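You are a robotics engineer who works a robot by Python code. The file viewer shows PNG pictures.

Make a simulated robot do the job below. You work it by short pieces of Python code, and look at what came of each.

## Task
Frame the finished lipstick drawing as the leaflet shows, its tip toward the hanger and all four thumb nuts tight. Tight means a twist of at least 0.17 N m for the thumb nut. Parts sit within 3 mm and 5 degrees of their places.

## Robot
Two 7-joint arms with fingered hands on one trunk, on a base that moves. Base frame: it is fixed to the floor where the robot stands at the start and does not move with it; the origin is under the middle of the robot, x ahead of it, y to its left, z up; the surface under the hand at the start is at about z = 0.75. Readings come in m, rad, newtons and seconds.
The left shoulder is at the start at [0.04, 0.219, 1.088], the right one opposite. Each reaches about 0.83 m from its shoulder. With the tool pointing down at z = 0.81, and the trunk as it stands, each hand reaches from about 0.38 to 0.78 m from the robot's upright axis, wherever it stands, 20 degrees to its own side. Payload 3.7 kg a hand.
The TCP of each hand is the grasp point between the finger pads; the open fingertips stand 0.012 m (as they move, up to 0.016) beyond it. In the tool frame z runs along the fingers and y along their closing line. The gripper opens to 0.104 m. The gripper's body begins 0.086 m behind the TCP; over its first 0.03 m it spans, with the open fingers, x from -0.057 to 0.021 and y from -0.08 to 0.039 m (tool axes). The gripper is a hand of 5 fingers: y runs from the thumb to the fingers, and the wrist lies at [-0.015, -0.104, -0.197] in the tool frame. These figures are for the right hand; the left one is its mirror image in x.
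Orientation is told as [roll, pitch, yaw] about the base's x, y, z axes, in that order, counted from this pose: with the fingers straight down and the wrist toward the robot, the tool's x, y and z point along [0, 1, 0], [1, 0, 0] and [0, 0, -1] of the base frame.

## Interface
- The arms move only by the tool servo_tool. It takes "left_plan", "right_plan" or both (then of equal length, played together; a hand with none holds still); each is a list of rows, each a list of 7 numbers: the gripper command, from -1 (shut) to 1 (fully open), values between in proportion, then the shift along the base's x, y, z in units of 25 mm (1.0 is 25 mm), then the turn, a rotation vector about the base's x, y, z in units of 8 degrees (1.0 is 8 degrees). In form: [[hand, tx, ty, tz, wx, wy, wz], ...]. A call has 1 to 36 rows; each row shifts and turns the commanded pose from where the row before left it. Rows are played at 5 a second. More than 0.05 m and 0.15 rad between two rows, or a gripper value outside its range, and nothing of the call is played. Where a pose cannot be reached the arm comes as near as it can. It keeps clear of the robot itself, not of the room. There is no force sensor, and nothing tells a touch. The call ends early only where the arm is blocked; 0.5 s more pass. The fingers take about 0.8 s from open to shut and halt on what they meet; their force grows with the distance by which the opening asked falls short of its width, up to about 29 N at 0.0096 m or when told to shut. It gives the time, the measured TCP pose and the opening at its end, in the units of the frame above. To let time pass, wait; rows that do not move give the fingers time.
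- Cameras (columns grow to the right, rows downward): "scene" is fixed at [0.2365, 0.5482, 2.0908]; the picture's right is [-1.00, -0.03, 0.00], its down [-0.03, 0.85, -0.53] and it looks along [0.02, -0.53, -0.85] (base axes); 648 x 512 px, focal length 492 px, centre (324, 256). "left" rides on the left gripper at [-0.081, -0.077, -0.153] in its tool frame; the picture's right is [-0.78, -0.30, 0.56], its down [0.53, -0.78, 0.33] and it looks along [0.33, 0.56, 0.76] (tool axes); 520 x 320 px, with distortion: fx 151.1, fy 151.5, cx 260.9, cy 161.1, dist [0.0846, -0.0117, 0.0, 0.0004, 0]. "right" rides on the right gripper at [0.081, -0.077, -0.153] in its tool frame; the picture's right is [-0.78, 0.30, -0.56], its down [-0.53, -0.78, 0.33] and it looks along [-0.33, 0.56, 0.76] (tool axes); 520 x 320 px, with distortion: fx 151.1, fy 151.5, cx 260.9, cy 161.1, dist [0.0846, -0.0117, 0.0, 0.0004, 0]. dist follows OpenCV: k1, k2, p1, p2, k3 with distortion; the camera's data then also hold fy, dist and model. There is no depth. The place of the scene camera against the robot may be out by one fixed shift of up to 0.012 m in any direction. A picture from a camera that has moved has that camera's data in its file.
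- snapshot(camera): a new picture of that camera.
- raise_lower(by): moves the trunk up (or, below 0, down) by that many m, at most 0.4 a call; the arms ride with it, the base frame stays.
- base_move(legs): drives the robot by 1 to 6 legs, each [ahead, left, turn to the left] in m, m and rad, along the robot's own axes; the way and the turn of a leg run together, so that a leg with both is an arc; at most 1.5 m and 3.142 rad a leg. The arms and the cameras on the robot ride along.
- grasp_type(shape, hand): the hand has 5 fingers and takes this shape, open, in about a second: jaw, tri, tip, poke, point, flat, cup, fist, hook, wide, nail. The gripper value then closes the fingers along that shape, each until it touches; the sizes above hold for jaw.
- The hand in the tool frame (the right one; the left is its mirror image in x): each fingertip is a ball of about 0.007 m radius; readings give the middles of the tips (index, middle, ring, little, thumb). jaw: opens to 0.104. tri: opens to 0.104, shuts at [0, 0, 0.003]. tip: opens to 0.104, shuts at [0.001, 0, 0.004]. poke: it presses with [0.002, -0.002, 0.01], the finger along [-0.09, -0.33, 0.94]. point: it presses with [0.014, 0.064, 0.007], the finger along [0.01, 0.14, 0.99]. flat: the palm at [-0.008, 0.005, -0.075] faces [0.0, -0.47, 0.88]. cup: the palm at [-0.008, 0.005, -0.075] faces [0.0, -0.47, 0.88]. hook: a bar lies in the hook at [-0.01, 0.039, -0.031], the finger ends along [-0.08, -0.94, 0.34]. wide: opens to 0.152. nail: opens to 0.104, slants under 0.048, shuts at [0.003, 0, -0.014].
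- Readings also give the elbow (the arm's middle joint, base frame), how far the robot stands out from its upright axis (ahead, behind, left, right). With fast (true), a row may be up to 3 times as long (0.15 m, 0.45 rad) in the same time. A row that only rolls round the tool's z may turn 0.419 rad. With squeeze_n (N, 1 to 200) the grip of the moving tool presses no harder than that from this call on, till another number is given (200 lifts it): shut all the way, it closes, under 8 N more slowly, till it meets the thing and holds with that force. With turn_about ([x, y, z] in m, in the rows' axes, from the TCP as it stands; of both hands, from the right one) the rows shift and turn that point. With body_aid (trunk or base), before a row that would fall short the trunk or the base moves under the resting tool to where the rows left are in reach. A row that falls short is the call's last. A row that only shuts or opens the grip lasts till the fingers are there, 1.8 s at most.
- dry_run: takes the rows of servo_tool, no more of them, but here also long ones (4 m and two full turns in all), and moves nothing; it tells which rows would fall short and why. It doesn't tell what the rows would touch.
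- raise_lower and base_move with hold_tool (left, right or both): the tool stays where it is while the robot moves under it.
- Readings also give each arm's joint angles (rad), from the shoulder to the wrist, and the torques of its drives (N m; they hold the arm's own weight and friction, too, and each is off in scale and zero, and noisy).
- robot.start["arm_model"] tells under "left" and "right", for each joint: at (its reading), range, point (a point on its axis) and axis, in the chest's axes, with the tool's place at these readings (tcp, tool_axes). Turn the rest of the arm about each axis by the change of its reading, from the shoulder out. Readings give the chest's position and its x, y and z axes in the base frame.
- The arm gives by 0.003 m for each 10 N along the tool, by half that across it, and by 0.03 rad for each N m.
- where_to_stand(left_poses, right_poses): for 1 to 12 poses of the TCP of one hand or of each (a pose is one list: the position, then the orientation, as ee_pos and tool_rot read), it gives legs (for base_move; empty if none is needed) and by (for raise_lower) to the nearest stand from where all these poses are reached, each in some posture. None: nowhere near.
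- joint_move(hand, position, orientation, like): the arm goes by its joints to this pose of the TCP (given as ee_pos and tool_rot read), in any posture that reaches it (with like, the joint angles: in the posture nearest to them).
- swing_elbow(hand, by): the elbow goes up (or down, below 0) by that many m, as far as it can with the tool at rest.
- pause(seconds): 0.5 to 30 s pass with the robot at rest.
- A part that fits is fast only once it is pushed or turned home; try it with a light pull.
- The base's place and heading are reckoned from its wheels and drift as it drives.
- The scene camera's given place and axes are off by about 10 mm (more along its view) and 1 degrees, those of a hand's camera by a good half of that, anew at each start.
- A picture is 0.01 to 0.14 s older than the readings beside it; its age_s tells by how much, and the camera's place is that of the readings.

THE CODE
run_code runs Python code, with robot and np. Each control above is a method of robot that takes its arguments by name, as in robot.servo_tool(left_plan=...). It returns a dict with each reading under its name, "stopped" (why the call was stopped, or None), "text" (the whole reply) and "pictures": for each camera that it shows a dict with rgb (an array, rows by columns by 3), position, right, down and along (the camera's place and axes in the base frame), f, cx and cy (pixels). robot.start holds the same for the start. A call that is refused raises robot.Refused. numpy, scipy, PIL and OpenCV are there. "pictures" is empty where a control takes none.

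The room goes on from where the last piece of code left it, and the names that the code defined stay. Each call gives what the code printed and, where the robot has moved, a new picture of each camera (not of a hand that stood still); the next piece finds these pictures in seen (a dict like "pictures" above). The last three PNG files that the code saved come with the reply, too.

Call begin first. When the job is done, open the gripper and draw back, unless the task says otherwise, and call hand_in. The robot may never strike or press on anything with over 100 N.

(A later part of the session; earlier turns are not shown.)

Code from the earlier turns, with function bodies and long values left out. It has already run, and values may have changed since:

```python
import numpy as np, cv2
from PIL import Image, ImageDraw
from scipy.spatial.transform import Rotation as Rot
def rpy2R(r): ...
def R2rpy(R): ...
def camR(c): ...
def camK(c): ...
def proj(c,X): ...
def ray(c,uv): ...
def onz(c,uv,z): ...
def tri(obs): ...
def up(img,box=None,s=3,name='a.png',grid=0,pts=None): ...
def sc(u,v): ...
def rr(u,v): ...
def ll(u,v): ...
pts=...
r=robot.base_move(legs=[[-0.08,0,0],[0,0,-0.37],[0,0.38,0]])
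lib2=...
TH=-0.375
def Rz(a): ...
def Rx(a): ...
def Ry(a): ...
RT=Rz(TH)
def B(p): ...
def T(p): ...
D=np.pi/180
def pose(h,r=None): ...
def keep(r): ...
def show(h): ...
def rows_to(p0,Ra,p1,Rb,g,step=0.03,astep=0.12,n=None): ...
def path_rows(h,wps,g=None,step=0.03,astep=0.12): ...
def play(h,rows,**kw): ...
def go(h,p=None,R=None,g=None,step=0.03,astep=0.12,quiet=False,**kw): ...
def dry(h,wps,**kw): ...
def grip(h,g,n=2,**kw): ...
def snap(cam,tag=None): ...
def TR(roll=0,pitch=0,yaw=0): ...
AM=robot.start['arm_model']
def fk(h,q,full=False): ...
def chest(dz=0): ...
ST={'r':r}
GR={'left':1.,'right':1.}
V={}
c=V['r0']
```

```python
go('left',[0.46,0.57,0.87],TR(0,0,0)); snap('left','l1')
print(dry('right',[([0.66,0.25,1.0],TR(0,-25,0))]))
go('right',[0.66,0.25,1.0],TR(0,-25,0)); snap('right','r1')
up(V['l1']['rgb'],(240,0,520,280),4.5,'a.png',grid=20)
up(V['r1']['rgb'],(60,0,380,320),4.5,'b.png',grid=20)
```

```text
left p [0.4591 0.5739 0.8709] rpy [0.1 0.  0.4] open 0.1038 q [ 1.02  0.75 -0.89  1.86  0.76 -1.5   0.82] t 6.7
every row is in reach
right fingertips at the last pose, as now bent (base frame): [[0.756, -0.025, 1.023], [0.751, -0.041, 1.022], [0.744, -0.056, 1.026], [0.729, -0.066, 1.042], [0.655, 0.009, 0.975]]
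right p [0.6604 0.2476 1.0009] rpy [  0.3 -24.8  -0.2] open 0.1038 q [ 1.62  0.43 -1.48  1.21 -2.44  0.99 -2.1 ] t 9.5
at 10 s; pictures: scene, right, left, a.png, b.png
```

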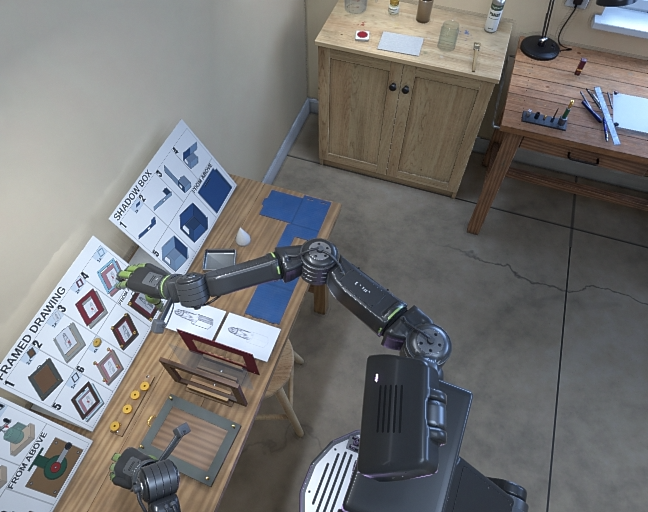

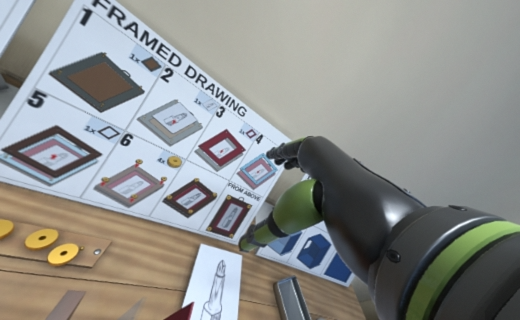

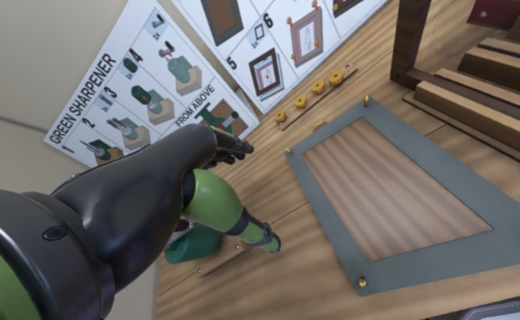

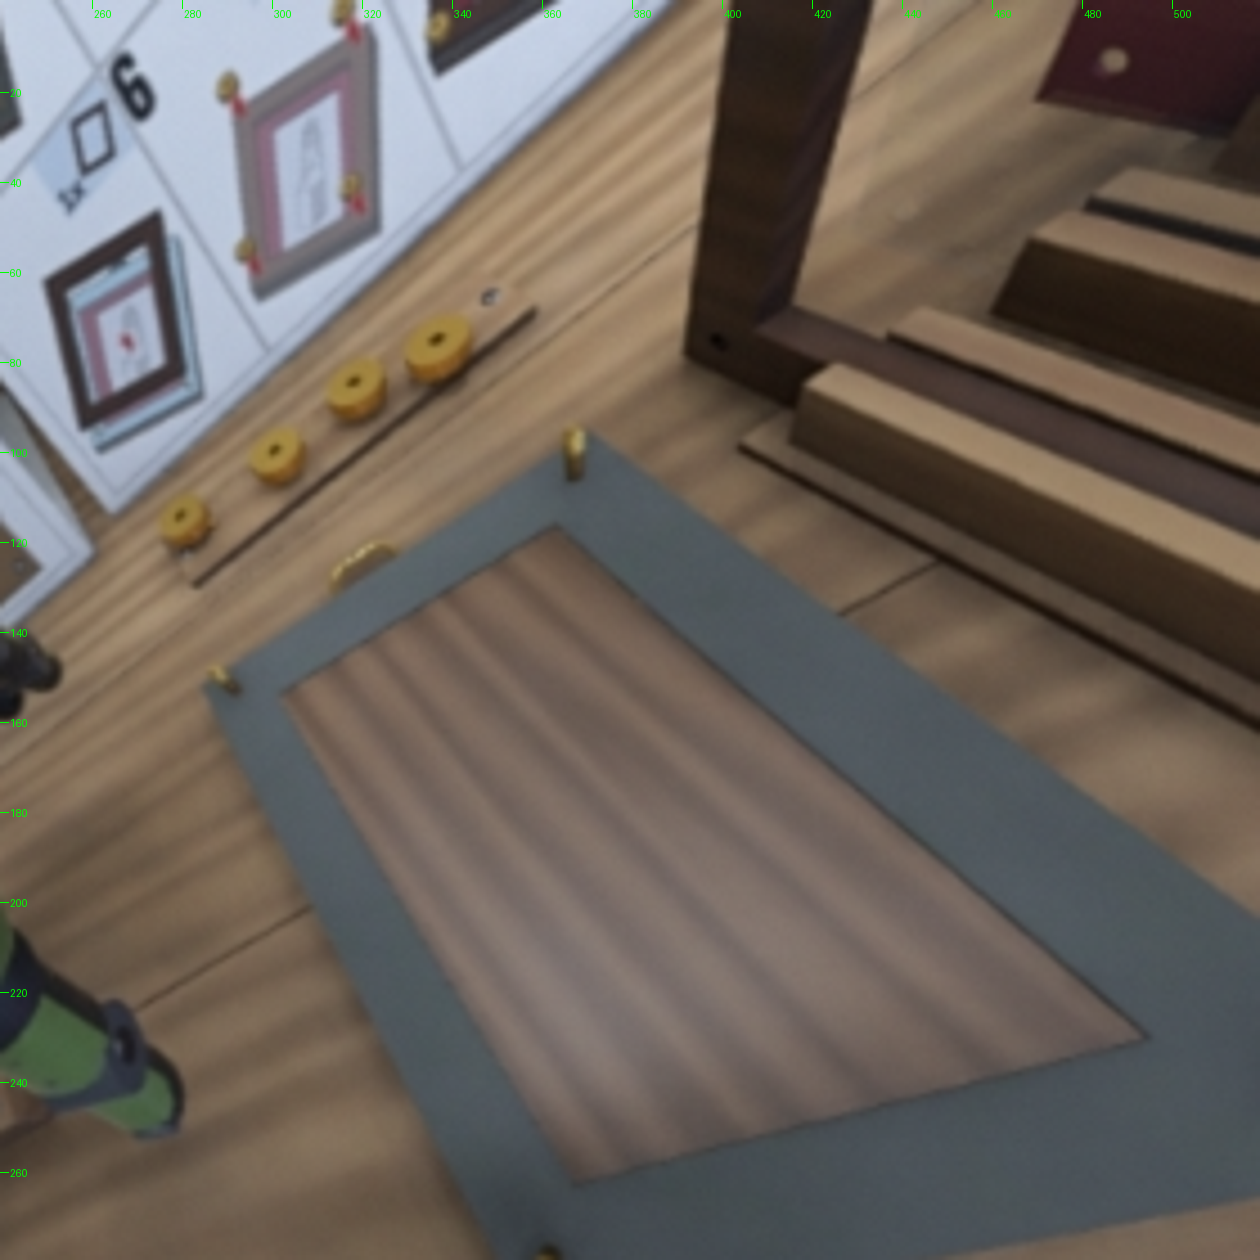

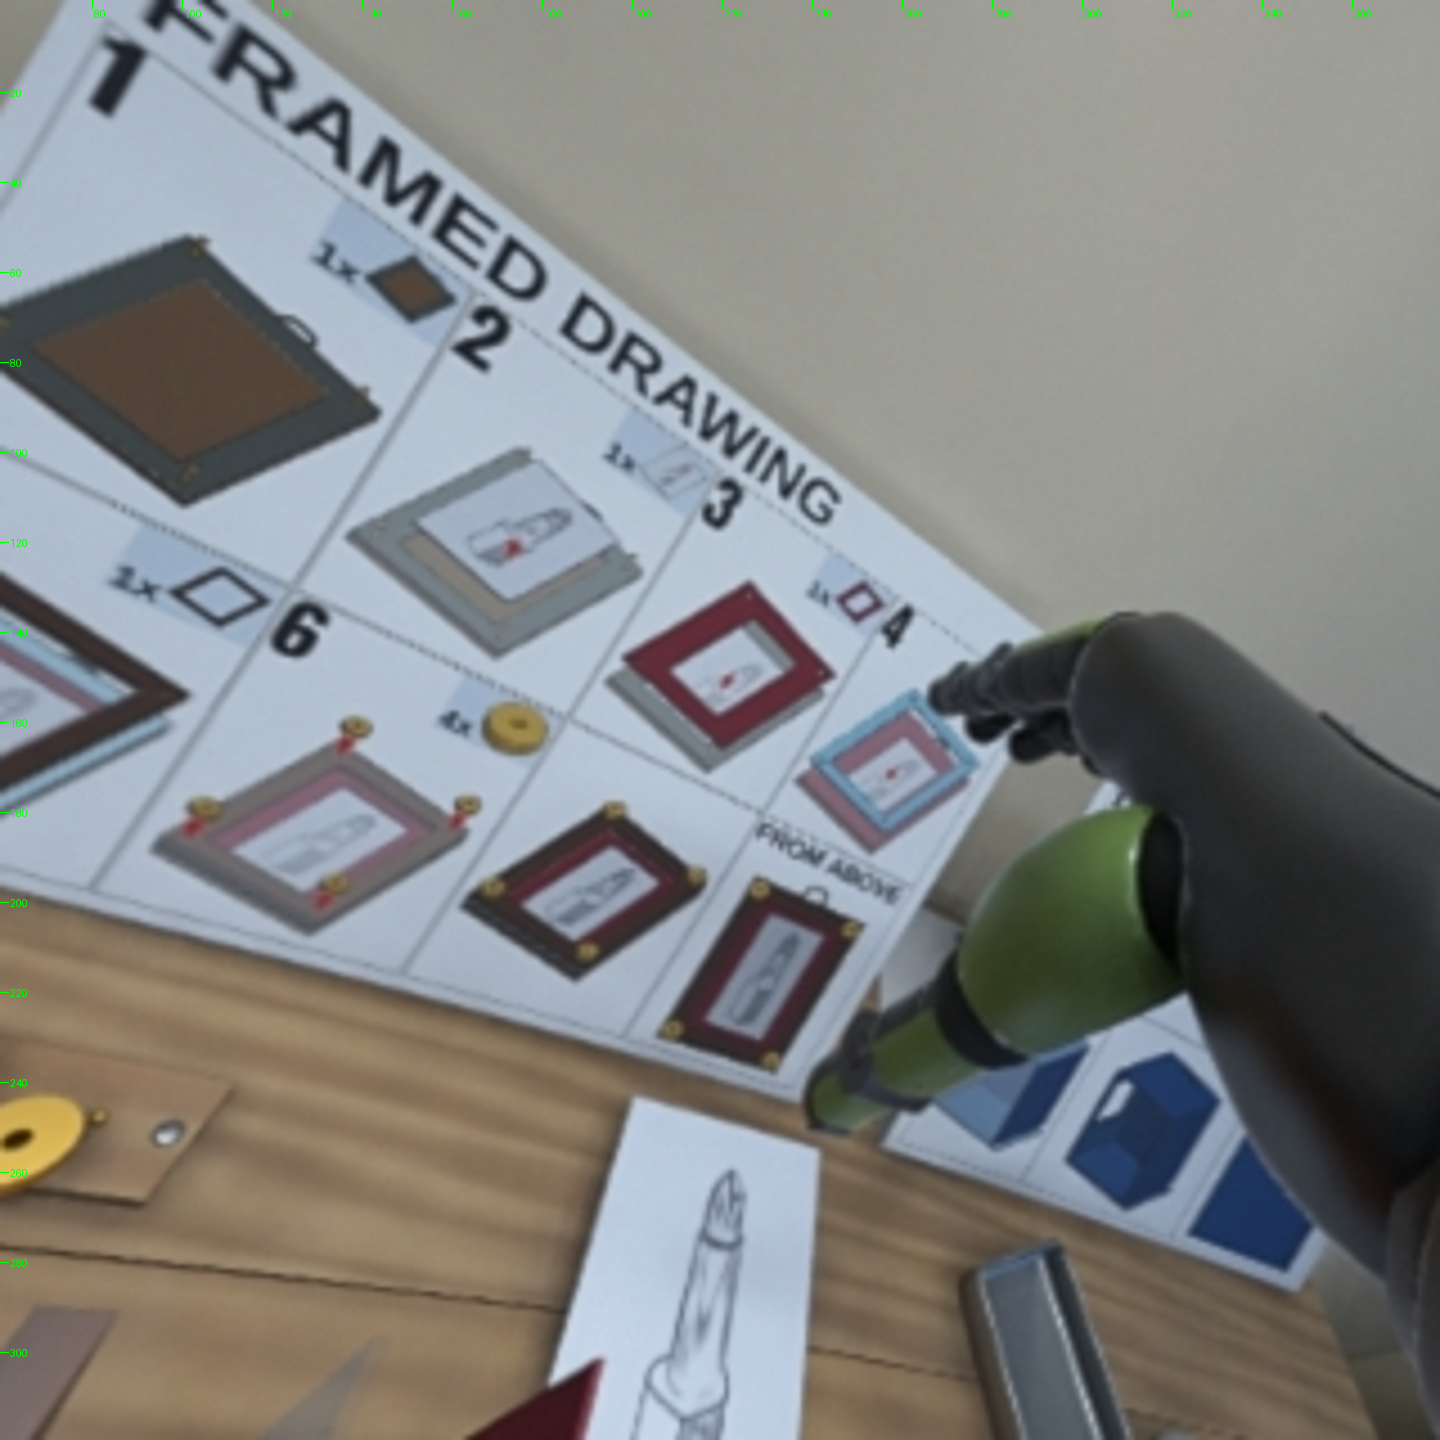

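```python
for i in range(3):
    keep(robot.pause(seconds=0.5)); show('left'); print(ST['r']['robot x, y, heading'],ST['r']['chest position'])
for i in range(2):
    grip('left',1.,1)
for i in range(3):
    go('left',[0.46,0.57,0.87],TR(0,0,0)); c=snap('left'); print('   cam',c['position'],c['tR'].T@(c['position']-c['tp']), c['age_s'])
```

```text
left p [0.4602 0.5731 0.8701] rpy [ 0.1  0.1 -0.2] open 0.1038 q [ 1.02  0.75 -0.89  1.86  0.76 -1.49  0.81] t 10.0
[0.0569, 0.361, -0.354] [0.0595, 0.3616, 1.0862]
left p [0.4602 0.573  0.8701] rpy [ 0.1  0.1 -0.2] open 0.1038 q [ 1.02  0.75 -0.89  1.86  0.76 -1.49  0.81] t 10.5
[0.0569, 0.361, -0.354] [0.0595, 0.3616, 1.0862]
left p [0.4602 0.5731 0.8701] rpy [ 0.1  0.1 -0.2] open 0.1038 q [ 1.02  0.75 -0.89  1.86  0.76 -1.49  0.81] t 11.0
[0.0569, 0.361, -0.354] [0.0595, 0.3616, 1.0862]
left p [0.4578 0.5733 0.8725] rpy [ 0.1  0.1 -0.2] open 0.1038 q [ 1.02  0.76 -0.89  1.86  0.77 -1.5   0.81] t 11.9
left p [0.4578 0.5734 0.8726] rpy [ 0.1  0.1 -0.2] open 0.1038 q [ 1.02  0.76 -0.89  1.86  0.77 -1.5   0.81] t 12.2
left p [0.462  0.5679 0.8685] rpy [ 0.1  0.1 -0.3] open 0.1038 q [ 1.02  0.74 -0.9   1.85  0.75 -1.5   0.81] t 12.8
   cam [0.3844 0.4863 1.0207] [-0.0818 -0.0775 -0.1521] 0.105
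left p [0.4605 0.5717 0.8701] rpy [-0.2 -0.5  0.4] open 0.1038 q [ 1.01  0.75 -0.89  1.86  0.75 -1.49  0.82] t 13.5
   cam [0.3823 0.489  1.022 ] [-0.0826 -0.0775 -0.1524] 0.088
left p [0.4579 0.5704 0.8709] rpy [-0.1  0.2  0.3] open 0.1038 q [ 1.02  0.74 -0.89  1.86  0.76 -1.51  0.82] t 14.2
   cam [0.3837 0.4876 1.0235] [-0.0827 -0.0751 -0.1522] 0.088
at 14 s; pictures: scene
```

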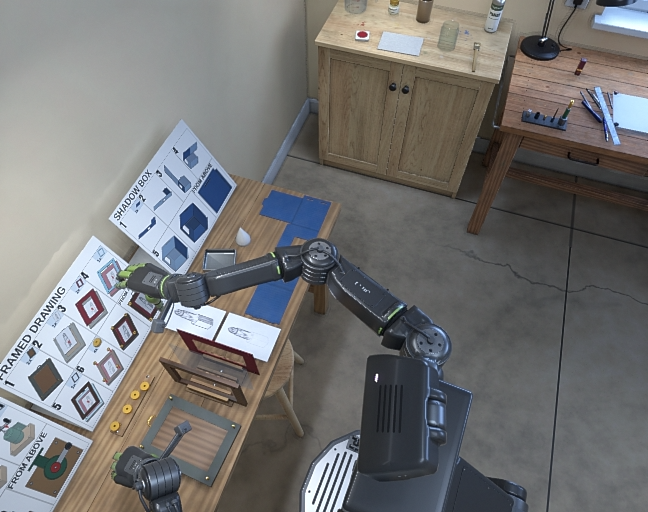

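```python
lib3 = r'''
def cmd(h): return CMD[h][0].copy(),CMD[h][1].copy()
def path_rows(h,wps,g=None,step=0.03,astep=0.12):
    p,R=cmd(h); rows=[]
    if g is None: g=GR[h]
    for w in wps:
        p1=p if w[0] is None else np.array(w[0],float); R1=R if w[1] is None else w[1]
        rows+=rows_to(p,R,p1,R1,g,step,astep); p,R=p1,R1
    return rows
def adv(h,rows):
    p,R=cmd(h)
    for w in rows:
        p=p+T(np.array(w[1:4])*0.025); R=Rot.from_rotvec(T(np.array(w[4:7])*8*D)).as_matrix()@R
    CMD[h]=(p,R); GR[h]=rows[-1][0]
def sync(h): CMD[h]=pose(h); ERR[h]=[]
def err(h):
    p,R=pose(h); pc,Rc=cmd(h); return np.r_[(p-pc)*1000,Rot.from_matrix(R@Rc.T).as_rotvec()/D]
def play(h,rows,**kw):
    for i in range(0,len(rows),36):
        r=keep(robot.servo_tool(**{h+'_plan':rows[i:i+36]},**kw))
        adv(h,rows[i:i+36]); e=err(h); ERR[h].append(e)
        if r.get('stopped') or np.linalg.norm(e[:3])>12:
            print('!! off by',e,r['text'][:400]); sync(h); raise RuntimeError('move fell short')
    return r
def show(h):
    p,R=pose(h); r=ST['r']
    print(h,'p',p,'rpy',np.round(R2rpy(R)/D,1),'err',np.round(err(h),1),'open',r[h+'_opening'],'q',np.round(r[h+'_joint angles'],2),'t',r['time_s'])
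def snap(cam,tag=None):
    r=robot.snapshot(camera=cam); c=dict(r['pictures'][cam]); c['cam']=cam
    if cam!='scene':
        c['tp'],c['tR']=pose(cam); c['cp'],c['cR']=cmd(cam); c['q']=ST['r'][cam+'_joint angles']; c['tips']=np.array(ST['r'][cam+'_fingertips'])
    c['position']=T(c['position'])
    for k in ('right','down','along'): c[k]=T(c[k])
    if tag: V[tag]=c
    return c
def sheet(tags,name='a.png',cols=3,s=1.0):
    ims=[up(V[t]['rgb'],s=s,name=None) for t in tags]; w,hh=ims[0].size
    o=Image.new('RGB',(w*cols,hh*((len(ims)+cols-1)//cols)))
    for i,im in enumerate(ims):
        ImageDraw.Draw(im).text((3,3),tags[i],fill=(255,0,0)); o.paste(im,((i%cols)*w,(i//cols)*hh))
    o.save(name)
'''
open('lib3.py','w').write(lib3)
CMD={'left':(np.array([0.4589,0.570,0.8701]),TR(0,0,0)),'right':pose('right')}; ERR={'left':[],'right':[]}
exec(lib3)
LP=[([0.46,0.56,0.82],TR(0,0,0)),([0.52,0.56,0.82],TR(0,0,-25)),([0.46,0.52,0.90],TR(0,15,-40)),([0.44,0.52,0.88],TR(-20,10,-70)),
    ([0.48,0.52,0.98],TR(-15,0,-30)),([0.52,0.50,0.93],TR(-10,-25,-10)),([0.56,0.56,0.92],TR(15,5,20)),([0.60,0.56,0.84],TR(0,10,0)),([0.42,0.54,0.95],TR(0,20,0))]
print(dry('left',LP,step=0.1,astep=0.4))
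for i,(p,R) in enumerate(LP):
    go('left',p,R); snap('left','lc%d'%i)
sheet(['lc%d'%i for i in range(len(LP))])
```

```text
every row is in reach
left fingertips at the last pose, as now bent (base frame): [[0.636, 0.322, 0.927], [0.643, 0.338, 0.926], [0.651, 0.353, 0.929], [0.66, 0.365, 0.948], [0.536, 0.368, 0.968]]
left p [0.4585 0.5604 0.8186] rpy [-0.1  0.2  0.4] err [-1.5  0.4 -1.4 -0.1  0.2  0.4] open 0.1038 q [ 0.92  0.72 -0.93  1.84  0.66 -1.42  0.85] t 15.0
left p [0.5207 0.5589 0.8213] rpy [  0.1   0.1 -24.9] err [ 0.7 -1.1  1.3  0.1  0.   0.1] open 0.1038 q [ 1.03  0.65 -0.93  1.46  1.   -1.16  0.18] t 16.4
left p [0.461  0.5177 0.9009] rpy [ -0.   15.1 -39.9] err [ 1.  -2.3  0.9  0.1  0.1  0.1] open 0.1038 q [ 1.25  0.55 -0.96  1.49  1.22 -1.58  0.07] t 17.7
left p [0.4407 0.518  0.8797] rpy [-20.2   9.7 -69.8] err [ 0.7 -2.  -0.3 -0.3  0.1  0.2] open 0.1038 q [ 1.21  0.48 -0.86  1.14  1.58 -1.7  -0.52] t 19.2
left p [0.4821 0.5176 0.9805] rpy [-15.    0.  -29.9] err [ 2.1 -2.4  0.5 -0.   0.   0.1] open 0.1038 q [ 1.26  0.64 -0.78  1.49  1.36 -1.44  0.23] t 21.0
left p [0.5202 0.4968 0.9296] rpy [-10.2 -24.8  -9.8] err [ 0.2 -3.2 -0.4 -0.1  0.2  0.1] open 0.1038 q [ 0.95  0.69 -0.82  1.85  0.61 -1.03  0.77] t 22.4
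left p [0.5609 0.5595 0.9198] rpy [15.1  5.3 20.1] err [ 0.9 -0.5 -0.2  0.   0.3  0. ] open 0.1038 q [ 1.37  0.28 -1.02  1.1   0.54 -1.75  0.76] t 25.0
left p [0.5991 0.5594 0.8409] rpy [ 0.  10.1 -0.1] err [-0.9 -0.6  0.9  0.   0.1 -0.1] open 0.1038 q [ 1.26  0.28 -0.87  0.84  0.77 -1.34  0.36] t 27.2
left p [0.4216 0.5389 0.9462] rpy [ 0.5 19.9  0.4] err [ 1.6 -1.1 -3.8  0.5 -0.1  0.2] open 0.1038 q [ 1.35  0.6  -0.97  1.66  1.15 -1.86  0.84] t 29.3
at 29 s; pictures: scene, left, a.png
```

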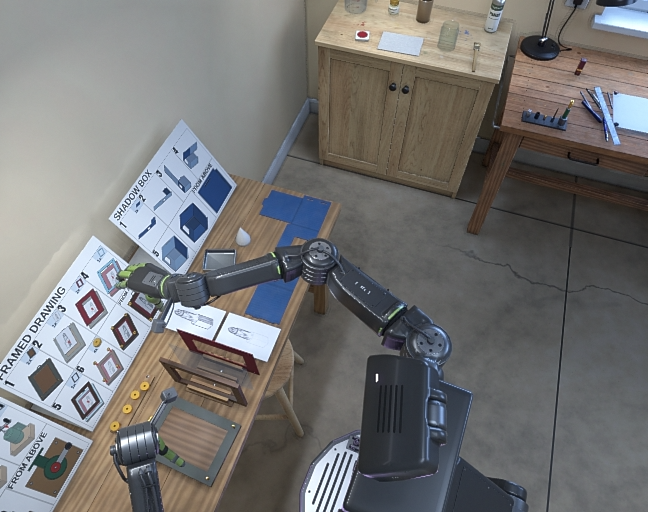

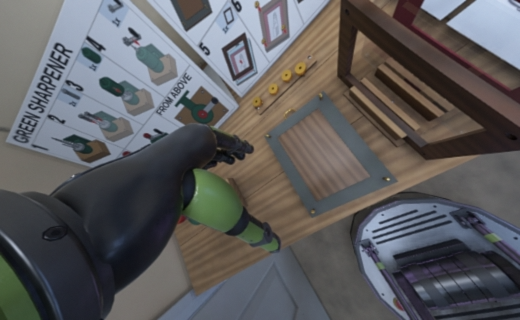

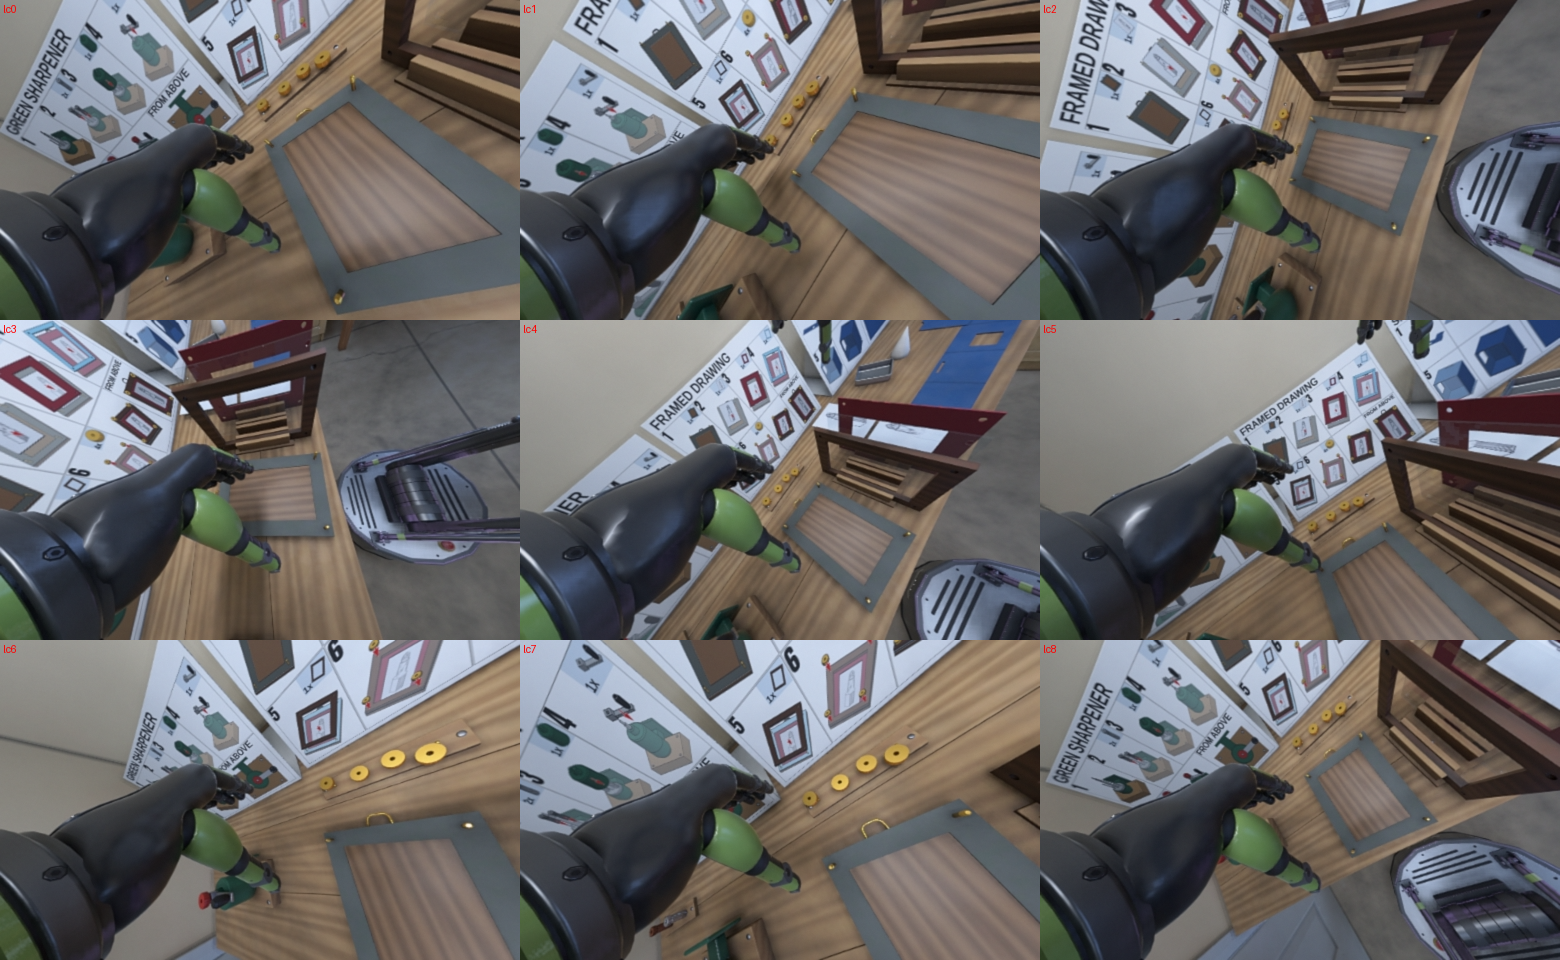

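```python
go('left',[0.36,0.76,1.03],TR(0,0,0))
RP=[([0.58,0.20,1.0],TR(0,0,0)),([0.66,0.06,0.90],TR(0,10,0)),([0.58,0.05,0.86],TR(0,0,0)),([0.50,0.08,0.88],TR(0,0,30)),([0.50,0.10,1.0],TR(0,0,30)),([0.48,0.34,0.99],TR(0,10,20)),([0.50,0.47,0.97],TR(0,15,0)),([0.50,0.48,0.85],TR(0,15,10)),([0.50,0.48,0.88],TR(20,10,40)),([0.48,0.47,0.97],TR(15,0,50)),([0.48,0.40,1.0],TR(0,-10,20))]
print(dry('right',RP,step=0.1,astep=0.4))
for i,(p,R) in enumerate(RP):
    go('right',p,R); snap('right','rc%d'%i)
sheet(['rc%d'%i for i in range(len(RP))])
```

```text
left p [0.3571 0.7564 1.0279] rpy [ 0.2  0.4 -0.1] err [-2.9 -3.6 -2.1  0.2  0.4 -0.1] open 0.1038 q [ 1.27  1.36 -0.74  1.94  1.39 -1.53  0.48] t 32.2
right hand would fall short: row 4, 7, 8, 9 (row 4: joint 7 at its end (1 is at the shoulder); short by 0.034 m and 0.035 rad; another posture of the arm reaches the last pose; with body_aid the robot looks for a place from which the rows are in reach)
right fingertips at the last pose, as now bent (base frame): [[0.65, 0.202, 1.007], [0.651, 0.185, 1.007], [0.65, 0.168, 1.011], [0.644, 0.153, 1.029], [0.535, 0.199, 0.988]]
right p [0.5763 0.2015 0.9993] rpy [-0.2  0.   0.3] err [-3.7  1.5 -0.7 -0.2 -0.   0.3] open 0.1038 q [ 1.7   0.53 -1.43  1.25 -1.97  1.32 -2.39] t 33.4
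!! off by [-17.8088  26.1003  17.9     -0.3933  -1.8646   0.2351] time_s: 35.4
left_ee_pos: [0.6102, 0.5723, 1.0294]
left_tool_rot: [0.002, 0.003, -0.378]
left_opening: 0.1038
left_shape: jaw
left_fingertips: [[-0.0062, 0.0583, 0.0026], [0.0118, 0.0591, 0.0037], [0.0282, 0.06, 0.0006], [0.0428, 0.0573, -0.0192], [-0.0001, -0.0593, 0.0025]]
left_joint angles: [1.157, 1.354, -0.634, 1.948, 1.367, -1.534, 0.476]
left_joint torques: [7.88, 6.08, 6.84, 0.4, -0.47, 1.
Traceback (most recent call last):
  File "code10", line 6, in <module>
    go('right',p,R); snap('right','rc%d'%i)
    ~~^^^^^^^^^^^^^
RuntimeError: move fell short
at 35 s; pictures: scene, right, left
```

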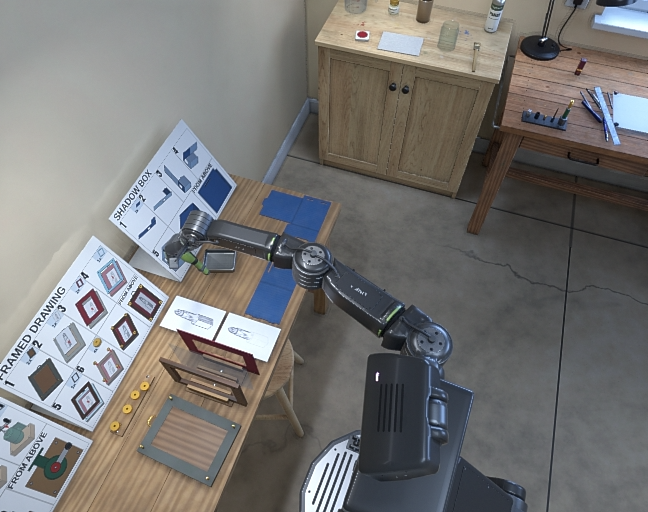

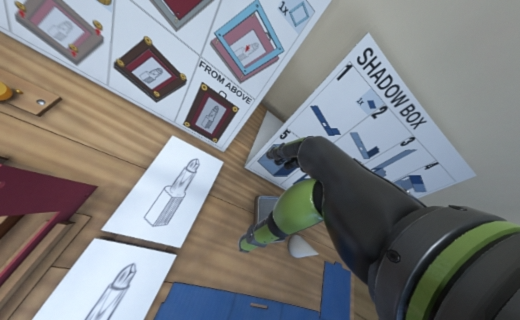

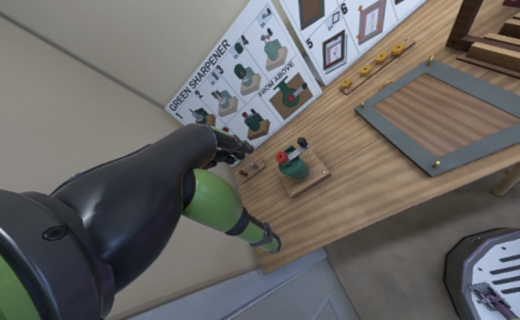

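```python
snap('right','rc1'); show('right')
go('right',[0.36,0.0,1.12],TR(0,0,0))
lib4=r'''
def lims(h): return np.array(AM[h]['range'])
def ik(h,p,R,q0,dz=0,cp=None,iters=150,qref=None):
    c0,cR=chest(dz)
    if cp is not None: c0=np.array(cp,float)
    pt=cR.T@(np.array(p)-c0); Rt=cR.T@R; q=np.array(q0,float); lo,hi=lims(h).T
    for i in range(iters):
        pp,RR,ax,pts_=fk(h,q,True)
        e=np.r_[pt-pp,0.3*Rot.from_matrix(Rt@RR.T).as_rotvec()]
        J=np.r_[np.cross(ax,pp-pts_).T,0.3*ax.T]
        Ji=J.T@np.linalg.inv(J@J.T+1e-4*np.eye(6))
        g=-((q-(lo+hi)/2)/((hi-lo)/2))**5*0.3 if qref is None else 0.1*(np.array(qref)-q)
        if i>iters-15: g=g*0
        dq=Ji@e+(np.eye(7)-Ji@J)@g
        dq*=min(1,0.3/np.abs(dq).max()); q=np.clip(q+dq,lo+0.02,hi-0.02)
    pp,RR,ax,pts_=fk(h,q,True)
    return q,np.linalg.norm(pt-pp),np.linalg.norm(Rot.from_matrix(Rt@RR.T).as_rotvec()),c0+cR@pts_[3]
def jmove(h,p,R,like=None):
    kw={} if like is None else {'like':[float(x) for x in like]}
    r=keep(robot.joint_move(hand=h,position=B(p).tolist(),orientation=R2rpy(RT@R).tolist(),**kw))
    CMD[h]=(np.array(p,float),R); ERR[h]=[err(h)]; show(h); return r
def safe(h,wps,**kw):
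    rows=path_rows(h,wps,**kw)
    if len(rows)>36: rows=path_rows(h,wps,step=0.15,astep=0.5)
    t=robot.dry_run(**{h+'_plan':rows})['text']
    if not t.startswith('every row is in reach'): raise RuntimeError(t)
def mv(h,wps,g=None,step=0.03,astep=0.12,quiet=False,**kw):
    safe(h,wps,g=g,step=step,astep=astep)
    r=play(h,path_rows(h,wps,g,step,astep),**kw)
    if not quiet: show(h)
    return r
'''
open('lib4.py','w').write(lib4); exec(lib4)
print(AM['left']['range'])
for q0 in ([1.2,1.0,-0.5,2.0,1.2,-1.9,0.7],):
    print(ik('right',[0.36,0,1.12],TR(0,0,0),q0))
```

```text
right p [0.6422 0.0861 0.9179] rpy [-0.4  8.1  0.2] err [0. 0. 0. 0. 0. 0.] open 0.1038 q [ 1.61  0.36 -1.52  0.47 -1.68  1.14 -3.  ] t 35.4
right p [ 0.3631 -0.0046  1.1203] rpy [ 0.3  0.  -0.3] err [ 3.1 -4.6  0.3  0.3 -0.  -0.3] open 0.1038 q [ 2.08  1.28 -1.36  1.83 -1.61  1.66 -2.58] t 38.8
[[-1.15192, 2.96706], [-0.40143, 2.56563], [-2.56563, 2.56563], [0.03491, 2.51327], [-2.86234, 2.86234], [-2.00713, 2.00713], [-3.00197, 3.00197]]
(array([ 2.0764,  1.277 , -1.3702,  1.8421,  1.5372, -1.6548,  0.5779]), np.float64(8.582937747229195e-17), np.float64(3.937768758755863e-16), array([ 0.066 , -0.1577,  1.1445]))
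at 39 s; pictures: scene, right
```

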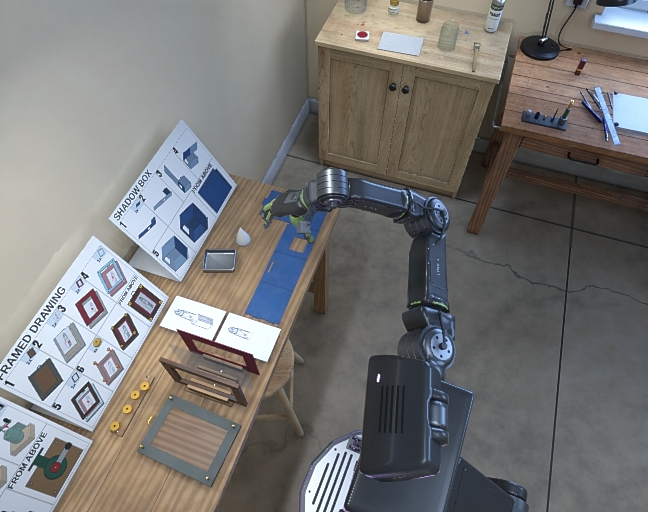

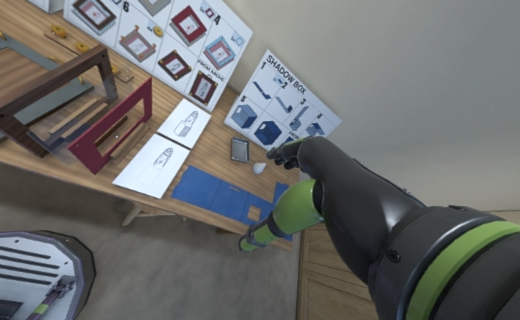

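```python
snap('scene','s1'); snap('right','rc1b')
try:
    jmove('right',[0.36,0,1.12],TR(0,0,0),like=[1.8,1.3,-1.1,1.85,1.5,-1.65,0.6])
except robot.Refused as e: print('refused',e)
RP=[([0.58,0.05,0.88],TR(0,0,0)),([0.50,0.08,0.88],TR(0,0,30)),([0.50,0.10,1.0],TR(0,0,30)),([0.48,0.34,0.99],TR(0,10,20)),([0.50,0.47,0.97],TR(0,15,10)),([0.50,0.48,0.86],TR(0,15,20)),([0.50,0.48,0.88],TR(20,10,40)),([0.48,0.47,0.97],TR(15,0,50)),([0.48,0.40,1.0],TR(0,-10,20))]
print(dry('right',RP,step=0.1,astep=0.4))
```

```text
right p [0.3596 0.0006 1.1203] rpy [ 0.2 -0.2 -0.2] err [-0.4  0.6  0.3  0.2 -0.2 -0.2] open 0.1038 q [ 1.7   1.26 -0.93  1.87  1.45 -1.76  0.58] t 45.7
every row is in reach
right fingertips at the last pose, as now bent (base frame): [[0.651, 0.201, 1.007], [0.652, 0.184, 1.006], [0.651, 0.167, 1.01], [0.645, 0.152, 1.029], [0.536, 0.198, 0.988]]
at 46 s; pictures: scene, right
```

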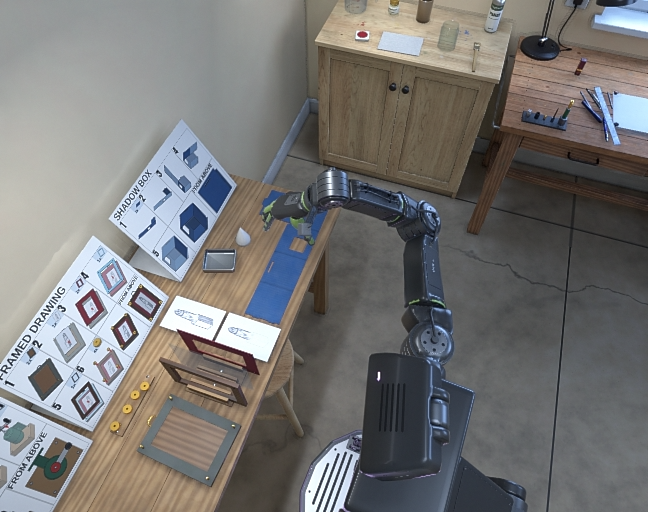

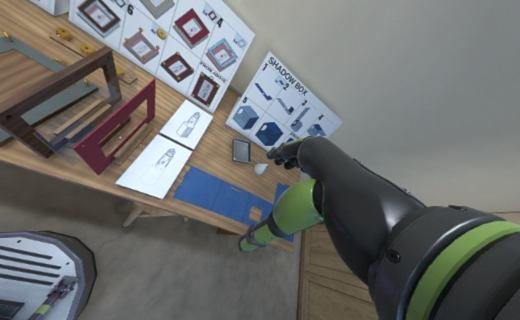

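```python
for i,(p,R) in enumerate(RP):
    mv('right',[(p,R)]); snap('right','rc%d'%(i+2)); print(T(ST['r']['right_elbow']))
sheet(['rc%d'%i for i in range(len(RP)+2)])
```

```text
right p [0.5817 0.0503 0.8825] rpy [ 0.1  0.1 -0.1] err [ 1.7  0.3  2.5  0.1  0.1 -0.1] open 0.1038 q [ 1.33  0.78 -1.16  1.23  1.06 -1.14  0.46] t 48.4
[ 0.2003 -0.0649  1.0386]
right p [0.5002 0.0793 0.8809] rpy [ 0.  -0.1 30.1] err [ 0.2 -0.7  0.9  0.1 -0.1  0.1] open 0.1038 q [ 1.24  0.99 -1.12  1.53  1.39 -1.09 -0.01] t 49.9
[ 0.155  -0.1103  1.0354]
right p [0.5012 0.0995 1.0004] rpy [-0.1  0.  30.1] err [ 1.2 -0.5  0.4 -0.  -0.   0.1] open 0.1038 q [ 1.48  0.91 -1.07  1.49  1.44 -1.35  0.04] t 51.4
[ 0.18   -0.0977  1.0807]
right p [0.4801 0.3412 0.9918] rpy [ 0.1 10.  19.9] err [ 0.1  1.2  1.8  0.1  0.  -0.1] open 0.1038 q [ 1.59  0.31 -1.23  1.39  1.22 -1.56  0.69] t 53.7
[0.2749 0.0658 1.1048]
right p [0.5002 0.4692 0.9701] rpy [-0.3 15.   9.9] err [ 0.2 -0.8  0.1 -0.3 -0.   0. ] open 0.1038 q [ 1.71 -0.17 -1.43  0.76  1.31 -1.48  0.77] t 55.3
[0.2699 0.2233 1.1379]
right p [0.5017 0.4802 0.8591] rpy [ 0.1 15.1 19.9] err [ 1.7  0.2 -0.9  0.1  0.2 -0.1] open 0.1038 q [ 1.51 -0.16 -1.48  0.77  1.23 -1.28  0.64] t 57.1
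[0.272  0.2166 1.0721]
right p [0.5005 0.4779 0.8793] rpy [20.  10.1 39.8] err [ 0.5 -2.1 -0.7 -0.1  0.1 -0.2] open 0.1038 q [ 1.47 -0.   -1.37  0.8   1.6  -1.12  0.22] t 58.5
[0.2813 0.1695 1.0604]
right p [0.483  0.468  0.9706] rpy [14.8 -0.1 50.2] err [ 3.  -2.   0.6 -0.1 -0.2  0.2] open 0.1038 q [ 1.55  0.14 -1.28  1.1   1.58 -1.15  0.16] t 59.8
[0.2827 0.1236 1.087 ]
right p [0.48   0.3995 1.0026] rpy [  0.1 -10.   19.9] err [ 0.  -0.5  2.6  0.1  0.  -0. ] open 0.1038 q [ 1.72  0.34 -1.47  1.64  1.02 -1.26  1.06] t 62.1
[0.2704 0.0585 1.1334]
at 62 s; pictures: scene, right, a.png
```

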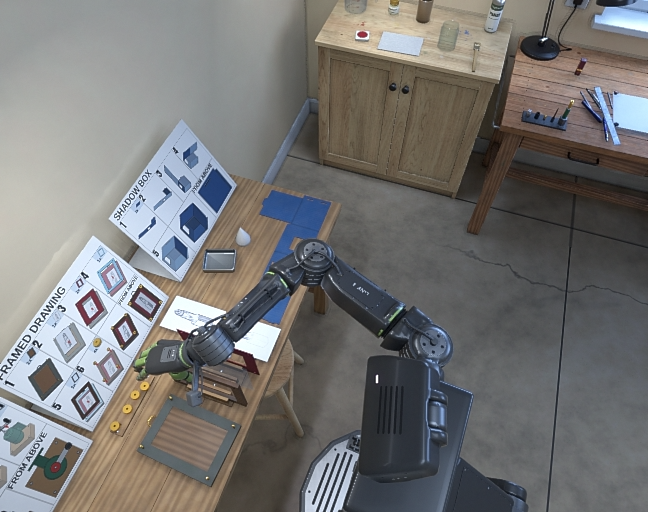

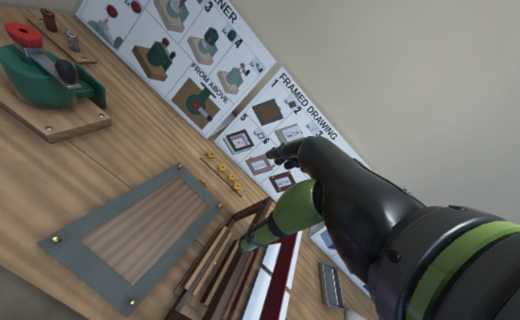

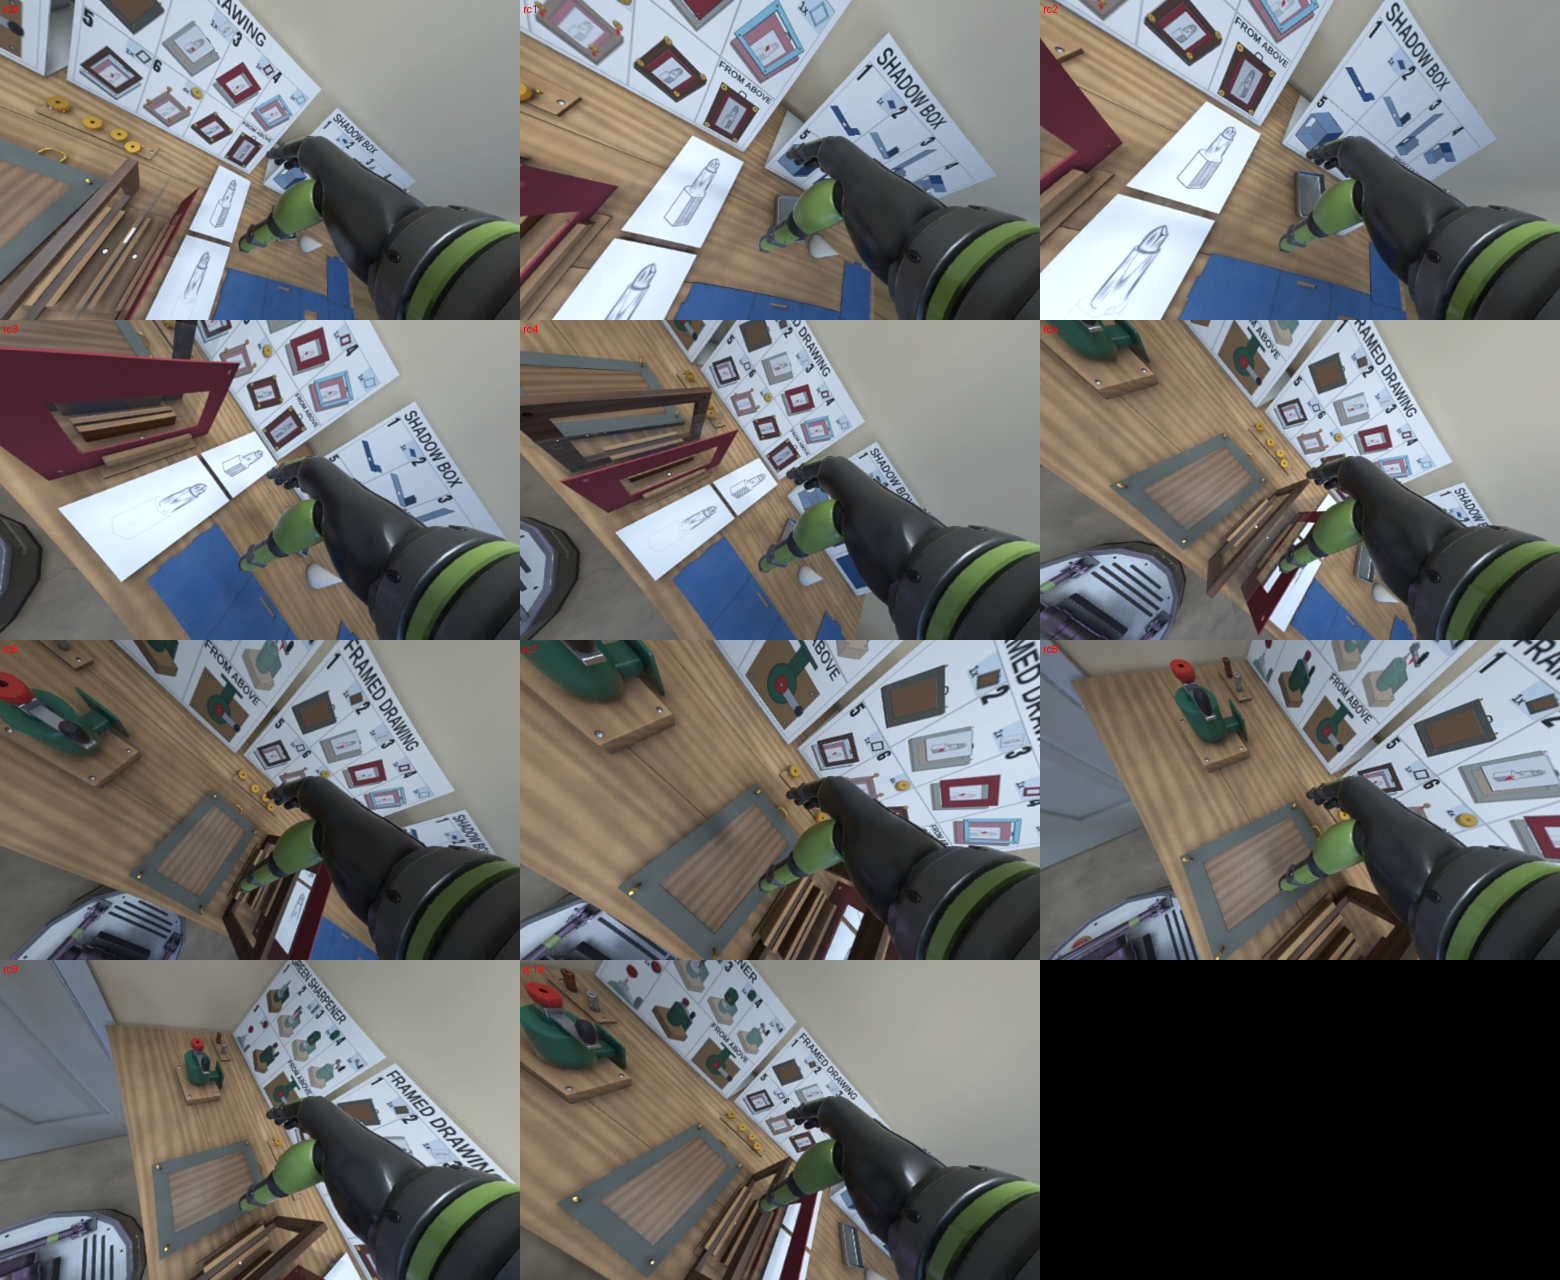

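```python
lib5=r'''
from scipy.ndimage import map_coordinates, gaussian_filter
from scipy.optimize import least_squares
def rv(w): return Rot.from_rotvec(w).as_matrix()
def toolpose(c):
    w=Rot.from_matrix(c['tR']@c['cR'].T).as_rotvec()
    return 0.5*(c['tp']+c['cp']), rv(0.5*w)@c['cR']
def mkcam(c,pos,Rm):
    d={k:c[k] for k in ('f','fy','cx','cy','dist','rgb','cam') if k in c}
    d['position']=pos; d['R']=Rm; return d
_camR0=globals().get('_camR0',camR)
def camR(c): return c['R'] if 'R' in c else _camR0(c)
def cal(c,d=None,mt=None):
    """calibrated camera; d: correction of the tool pose (6)"""
    if isinstance(c,str): c=V[c]
    if c['cam']=='scene':
        p,R=(mt or MT['scene']); return mkcam(c,p,R)
    p,R=toolpose(c)
    if d is None: d=c.get('d',np.zeros(6))
    p=p+d[:3]; R=rv(d[3:])@R
    mp,mR=mt or MT[c['cam']]
    o=mkcam(c,p+R@mp,R@mR); o['tool']=(p,R); return o
def feat(c,kind):
    im=np.asarray(c['rgb'],float); r,g,b=im[...,0],im[...,1],im[...,2]
    if kind=='grey': return b-0.62*r
    if kind=='white': return b
    if kind=='red': return -g
    if kind=='dark': return -(r+g+b)/3
    if kind=='lum': return (r+g+b)/3
    if kind=='redc': return r-1.6*g
def find_edge(c,F,P0,P1,inside,sr=4,n=None,thr=3,mask=None,m=0.06,sign=1):
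    """points of the edge P0-P1; F rises toward 'inside' (a 3D direction). returns t, uv, normal"""
    P0=np.array(P0);P1=np.array(P1)
    t=np.linspace(m,1-m,n or 24); X=P0+t[:,None]*(P1-P0)
    q=(X-c['position'])@camR(c); ok=(q[:,2]>0.02)&(np.hypot(q[:,0],q[:,1])<1.95*q[:,2])
    e=(P1-P0)/np.linalg.norm(P1-P0)
    a=proj(c,X); tg=proj(c,X+e*1e-3)-a; tg/=np.linalg.norm(tg,axis=1,keepdims=True)
    nn=np.c_[-tg[:,1],tg[:,0]]; s=np.sign(((proj(c,X+np.array(inside)*1e-3)-a)*nn).sum(1)); nn*=s[:,None]
    H,W=F.shape; out=[]; ss=np.arange(-sr-1,sr+1.01,0.25)
    for i in np.where(ok)[0]:
        if not(sr+2<a[i,0]<W-sr-3 and sr+2<a[i,1]<H-sr-3): continue
        if mask is not None and mask[int(a[i,1]),int(a[i,0])]: continue
        pr=0
        for k in (-1,0,1):
            pp=a[i]+k*tg[i]+ss[:,None]*nn[i]; pr=pr+map_coordinates(F,[pp[:,1],pp[:,0]],order=1)/3
        gr=gaussian_filter(pr,2.4,order=1,mode='nearest')*4
        gr=gr*sign if sign else np.abs(gr)
        j=np.argmax(gr[4:-4])+4
        if gr[j]<thr or gr[j]<gr[j-1] or gr[j]<gr[j+1]: continue
        off=ss[j]+0.25*0.5*(gr[j-1]-gr[j+1])/(gr[j-1]-2*gr[j]+gr[j+1]-1e-12)
        out.append([t[i],*(a[i]+off*nn[i]),*nn[i],gr[j]])
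    return np.array(out).reshape(-1,6)
def edge_res(c,P0,P1,o):
    X=P0+o[:,:1]*(P1-P0); return ((proj(c,X)-o[:,1:3])*o[:,3:5]).sum(1)
def rect(cen,Rm,L,W,z=0):
    return np.array([cen+Rm@np.array([sx*L/2,sy*W/2,z]) for sx,sy in ((1,1),(1,-1),(-1,-1),(-1,1))])
def rect_edges(cen,Rm,L,W,z=0):
    C=rect(cen,Rm,L,W,z); ins=[-Rm[:,0],Rm[:,1],Rm[:,0],-Rm[:,1]]
    return [(C[i],C[(i+1)%4],ins[i]) for i in range(4)]
def overlay(c,segs,box=None,s=3,name='a.png',pts=None,col=(0,255,255),grid=0):
    im=up(c['rgb'],box,s,None,grid); d=ImageDraw.Draw(im); b=box or (0,0)
    f=lambda uv:((uv[0]-b[0]+.5)*s,(uv[1]-b[1]+.5)*s)
    for sg in segs:
        X=np.array(sg[0])+np.linspace(0,1,30)[:,None]*(np.array(sg[1])-np.array(sg[0]))
        q=(X-c['position'])@camR(c); X=X[(q[:,2]>0.02)&(np.hypot(q[:,0],q[:,1])<2.1*q[:,2])]
        if len(X)>1: d.line([f(u) for u in proj(c,X)],fill=col)
    if pts is not None:
        for u in pts:
            x,y=f(u); d.ellipse([x-2,y-2,x+2,y+2],outline=(255,0,255))
    if name: im.save(name)
    return im
def ortho(c,o,e1,e2,w,h,res=0.00025):
    """picture of the plane: centre o, e1 to the right, e2 up"""
    xs=(np.arange(int(round(w/res)))+.5)*res-w/2; ys=h/2-(np.arange(int(round(h/res)))+.5)*res
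    X=np.array(o)+xs[None,:,None]*np.array(e1)+ys[:,None,None]*np.array(e2); sh=X.shape[:2]; X=X.reshape(-1,3)
    q=(X-c['position'])@camR(c); uv=proj(c,X); uv[~((q[:,2]>0.01)&(np.hypot(q[:,0],q[:,1])<2.2*q[:,2]))]=-50
    uv=uv.reshape(*sh,2).astype(np.float32)
    return cv2.remap(np.asarray(c['rgb']).astype(np.uint8),uv[...,0],uv[...,1],cv2.INTER_CUBIC)
def top(c,u,v,z,w,h,res=0.00025): return ortho(c,[u,v,z],[0,-1,0],[1,0,0],w,h,res)
def tile(ims,name='a.png',cols=3):
    ims=[Image.fromarray(i) if isinstance(i,np.ndarray) else i for i in ims]
    w=max(i.width for i in ims); hh=max(i.height for i in ims); cols=min(cols,len(ims))
    o=Image.new('RGB',((w+4)*cols,(hh+4)*((len(ims)+cols-1)//cols)))
    for i,im in enumerate(ims): o.paste(im,((i%cols)*(w+4),(i//cols)*(hh+4)))
    o.save(name)
'''
open('lib5.py','w').write(lib5); exec(lib5)
MT={}
for h,pre in (('left','lc'),('right','rc')):
    cs=[c for t,c in V.items() if t.startswith(pre)]
    mp=np.mean([c['tR'].T@(c['position']-c['tp']) for c in cs],0)
    mR=Rot.from_matrix([c['tR'].T@camR(c) for c in cs]).mean().as_matrix()
    MT[h]=(mp,mR); print(mp)
MT['scene']=(V['s1']['position'],camR(V['s1']))
MT0=dict(MT)
# hand masks
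HM={}
m=np.zeros((320,520),np.uint8)
poly=np.array([[258,152],[280,136],[312,128],[345,140],[400,172],[430,200],[470,200],[520,215],[520,320],[365,320],[355,280],[325,250],[310,238],[280,245],[245,260],[232,245],[250,215],[272,205],[290,180],[270,172]])
cv2.fillPoly(m,[poly],1); HM['right']=cv2.dilate(m,np.ones((7,7)))>0
m=np.zeros((320,520),np.uint8); pl=poly.copy(); pl[:,0]=521-pl[:,0]; pl[:6,1]-=10; cv2.fillPoly(m,[pl],1); HM['left']=cv2.dilate(m,np.ones((7,7)))>0; HM['scene']=None
ims=[top(cal(t),0.45,0.46,0.756,0.22,0.28,0.0006) for t in ('lc0','lc2','lc4','lc8','rc5','rc7','rc10','s1')]
tile(ims,'a.png',4)
ims=[top(cal(t),0.53,0.16,0.765,0.20,0.40,0.0006) for t in ('rc0','rc1','rc2','rc3','rc4','s1')]
tile(ims,'b.png',3)
```

```text
[-0.0817 -0.0763 -0.1522]
[ 0.0825 -0.0753 -0.152 ]
at 62 s; pictures: a.png, b.png
```

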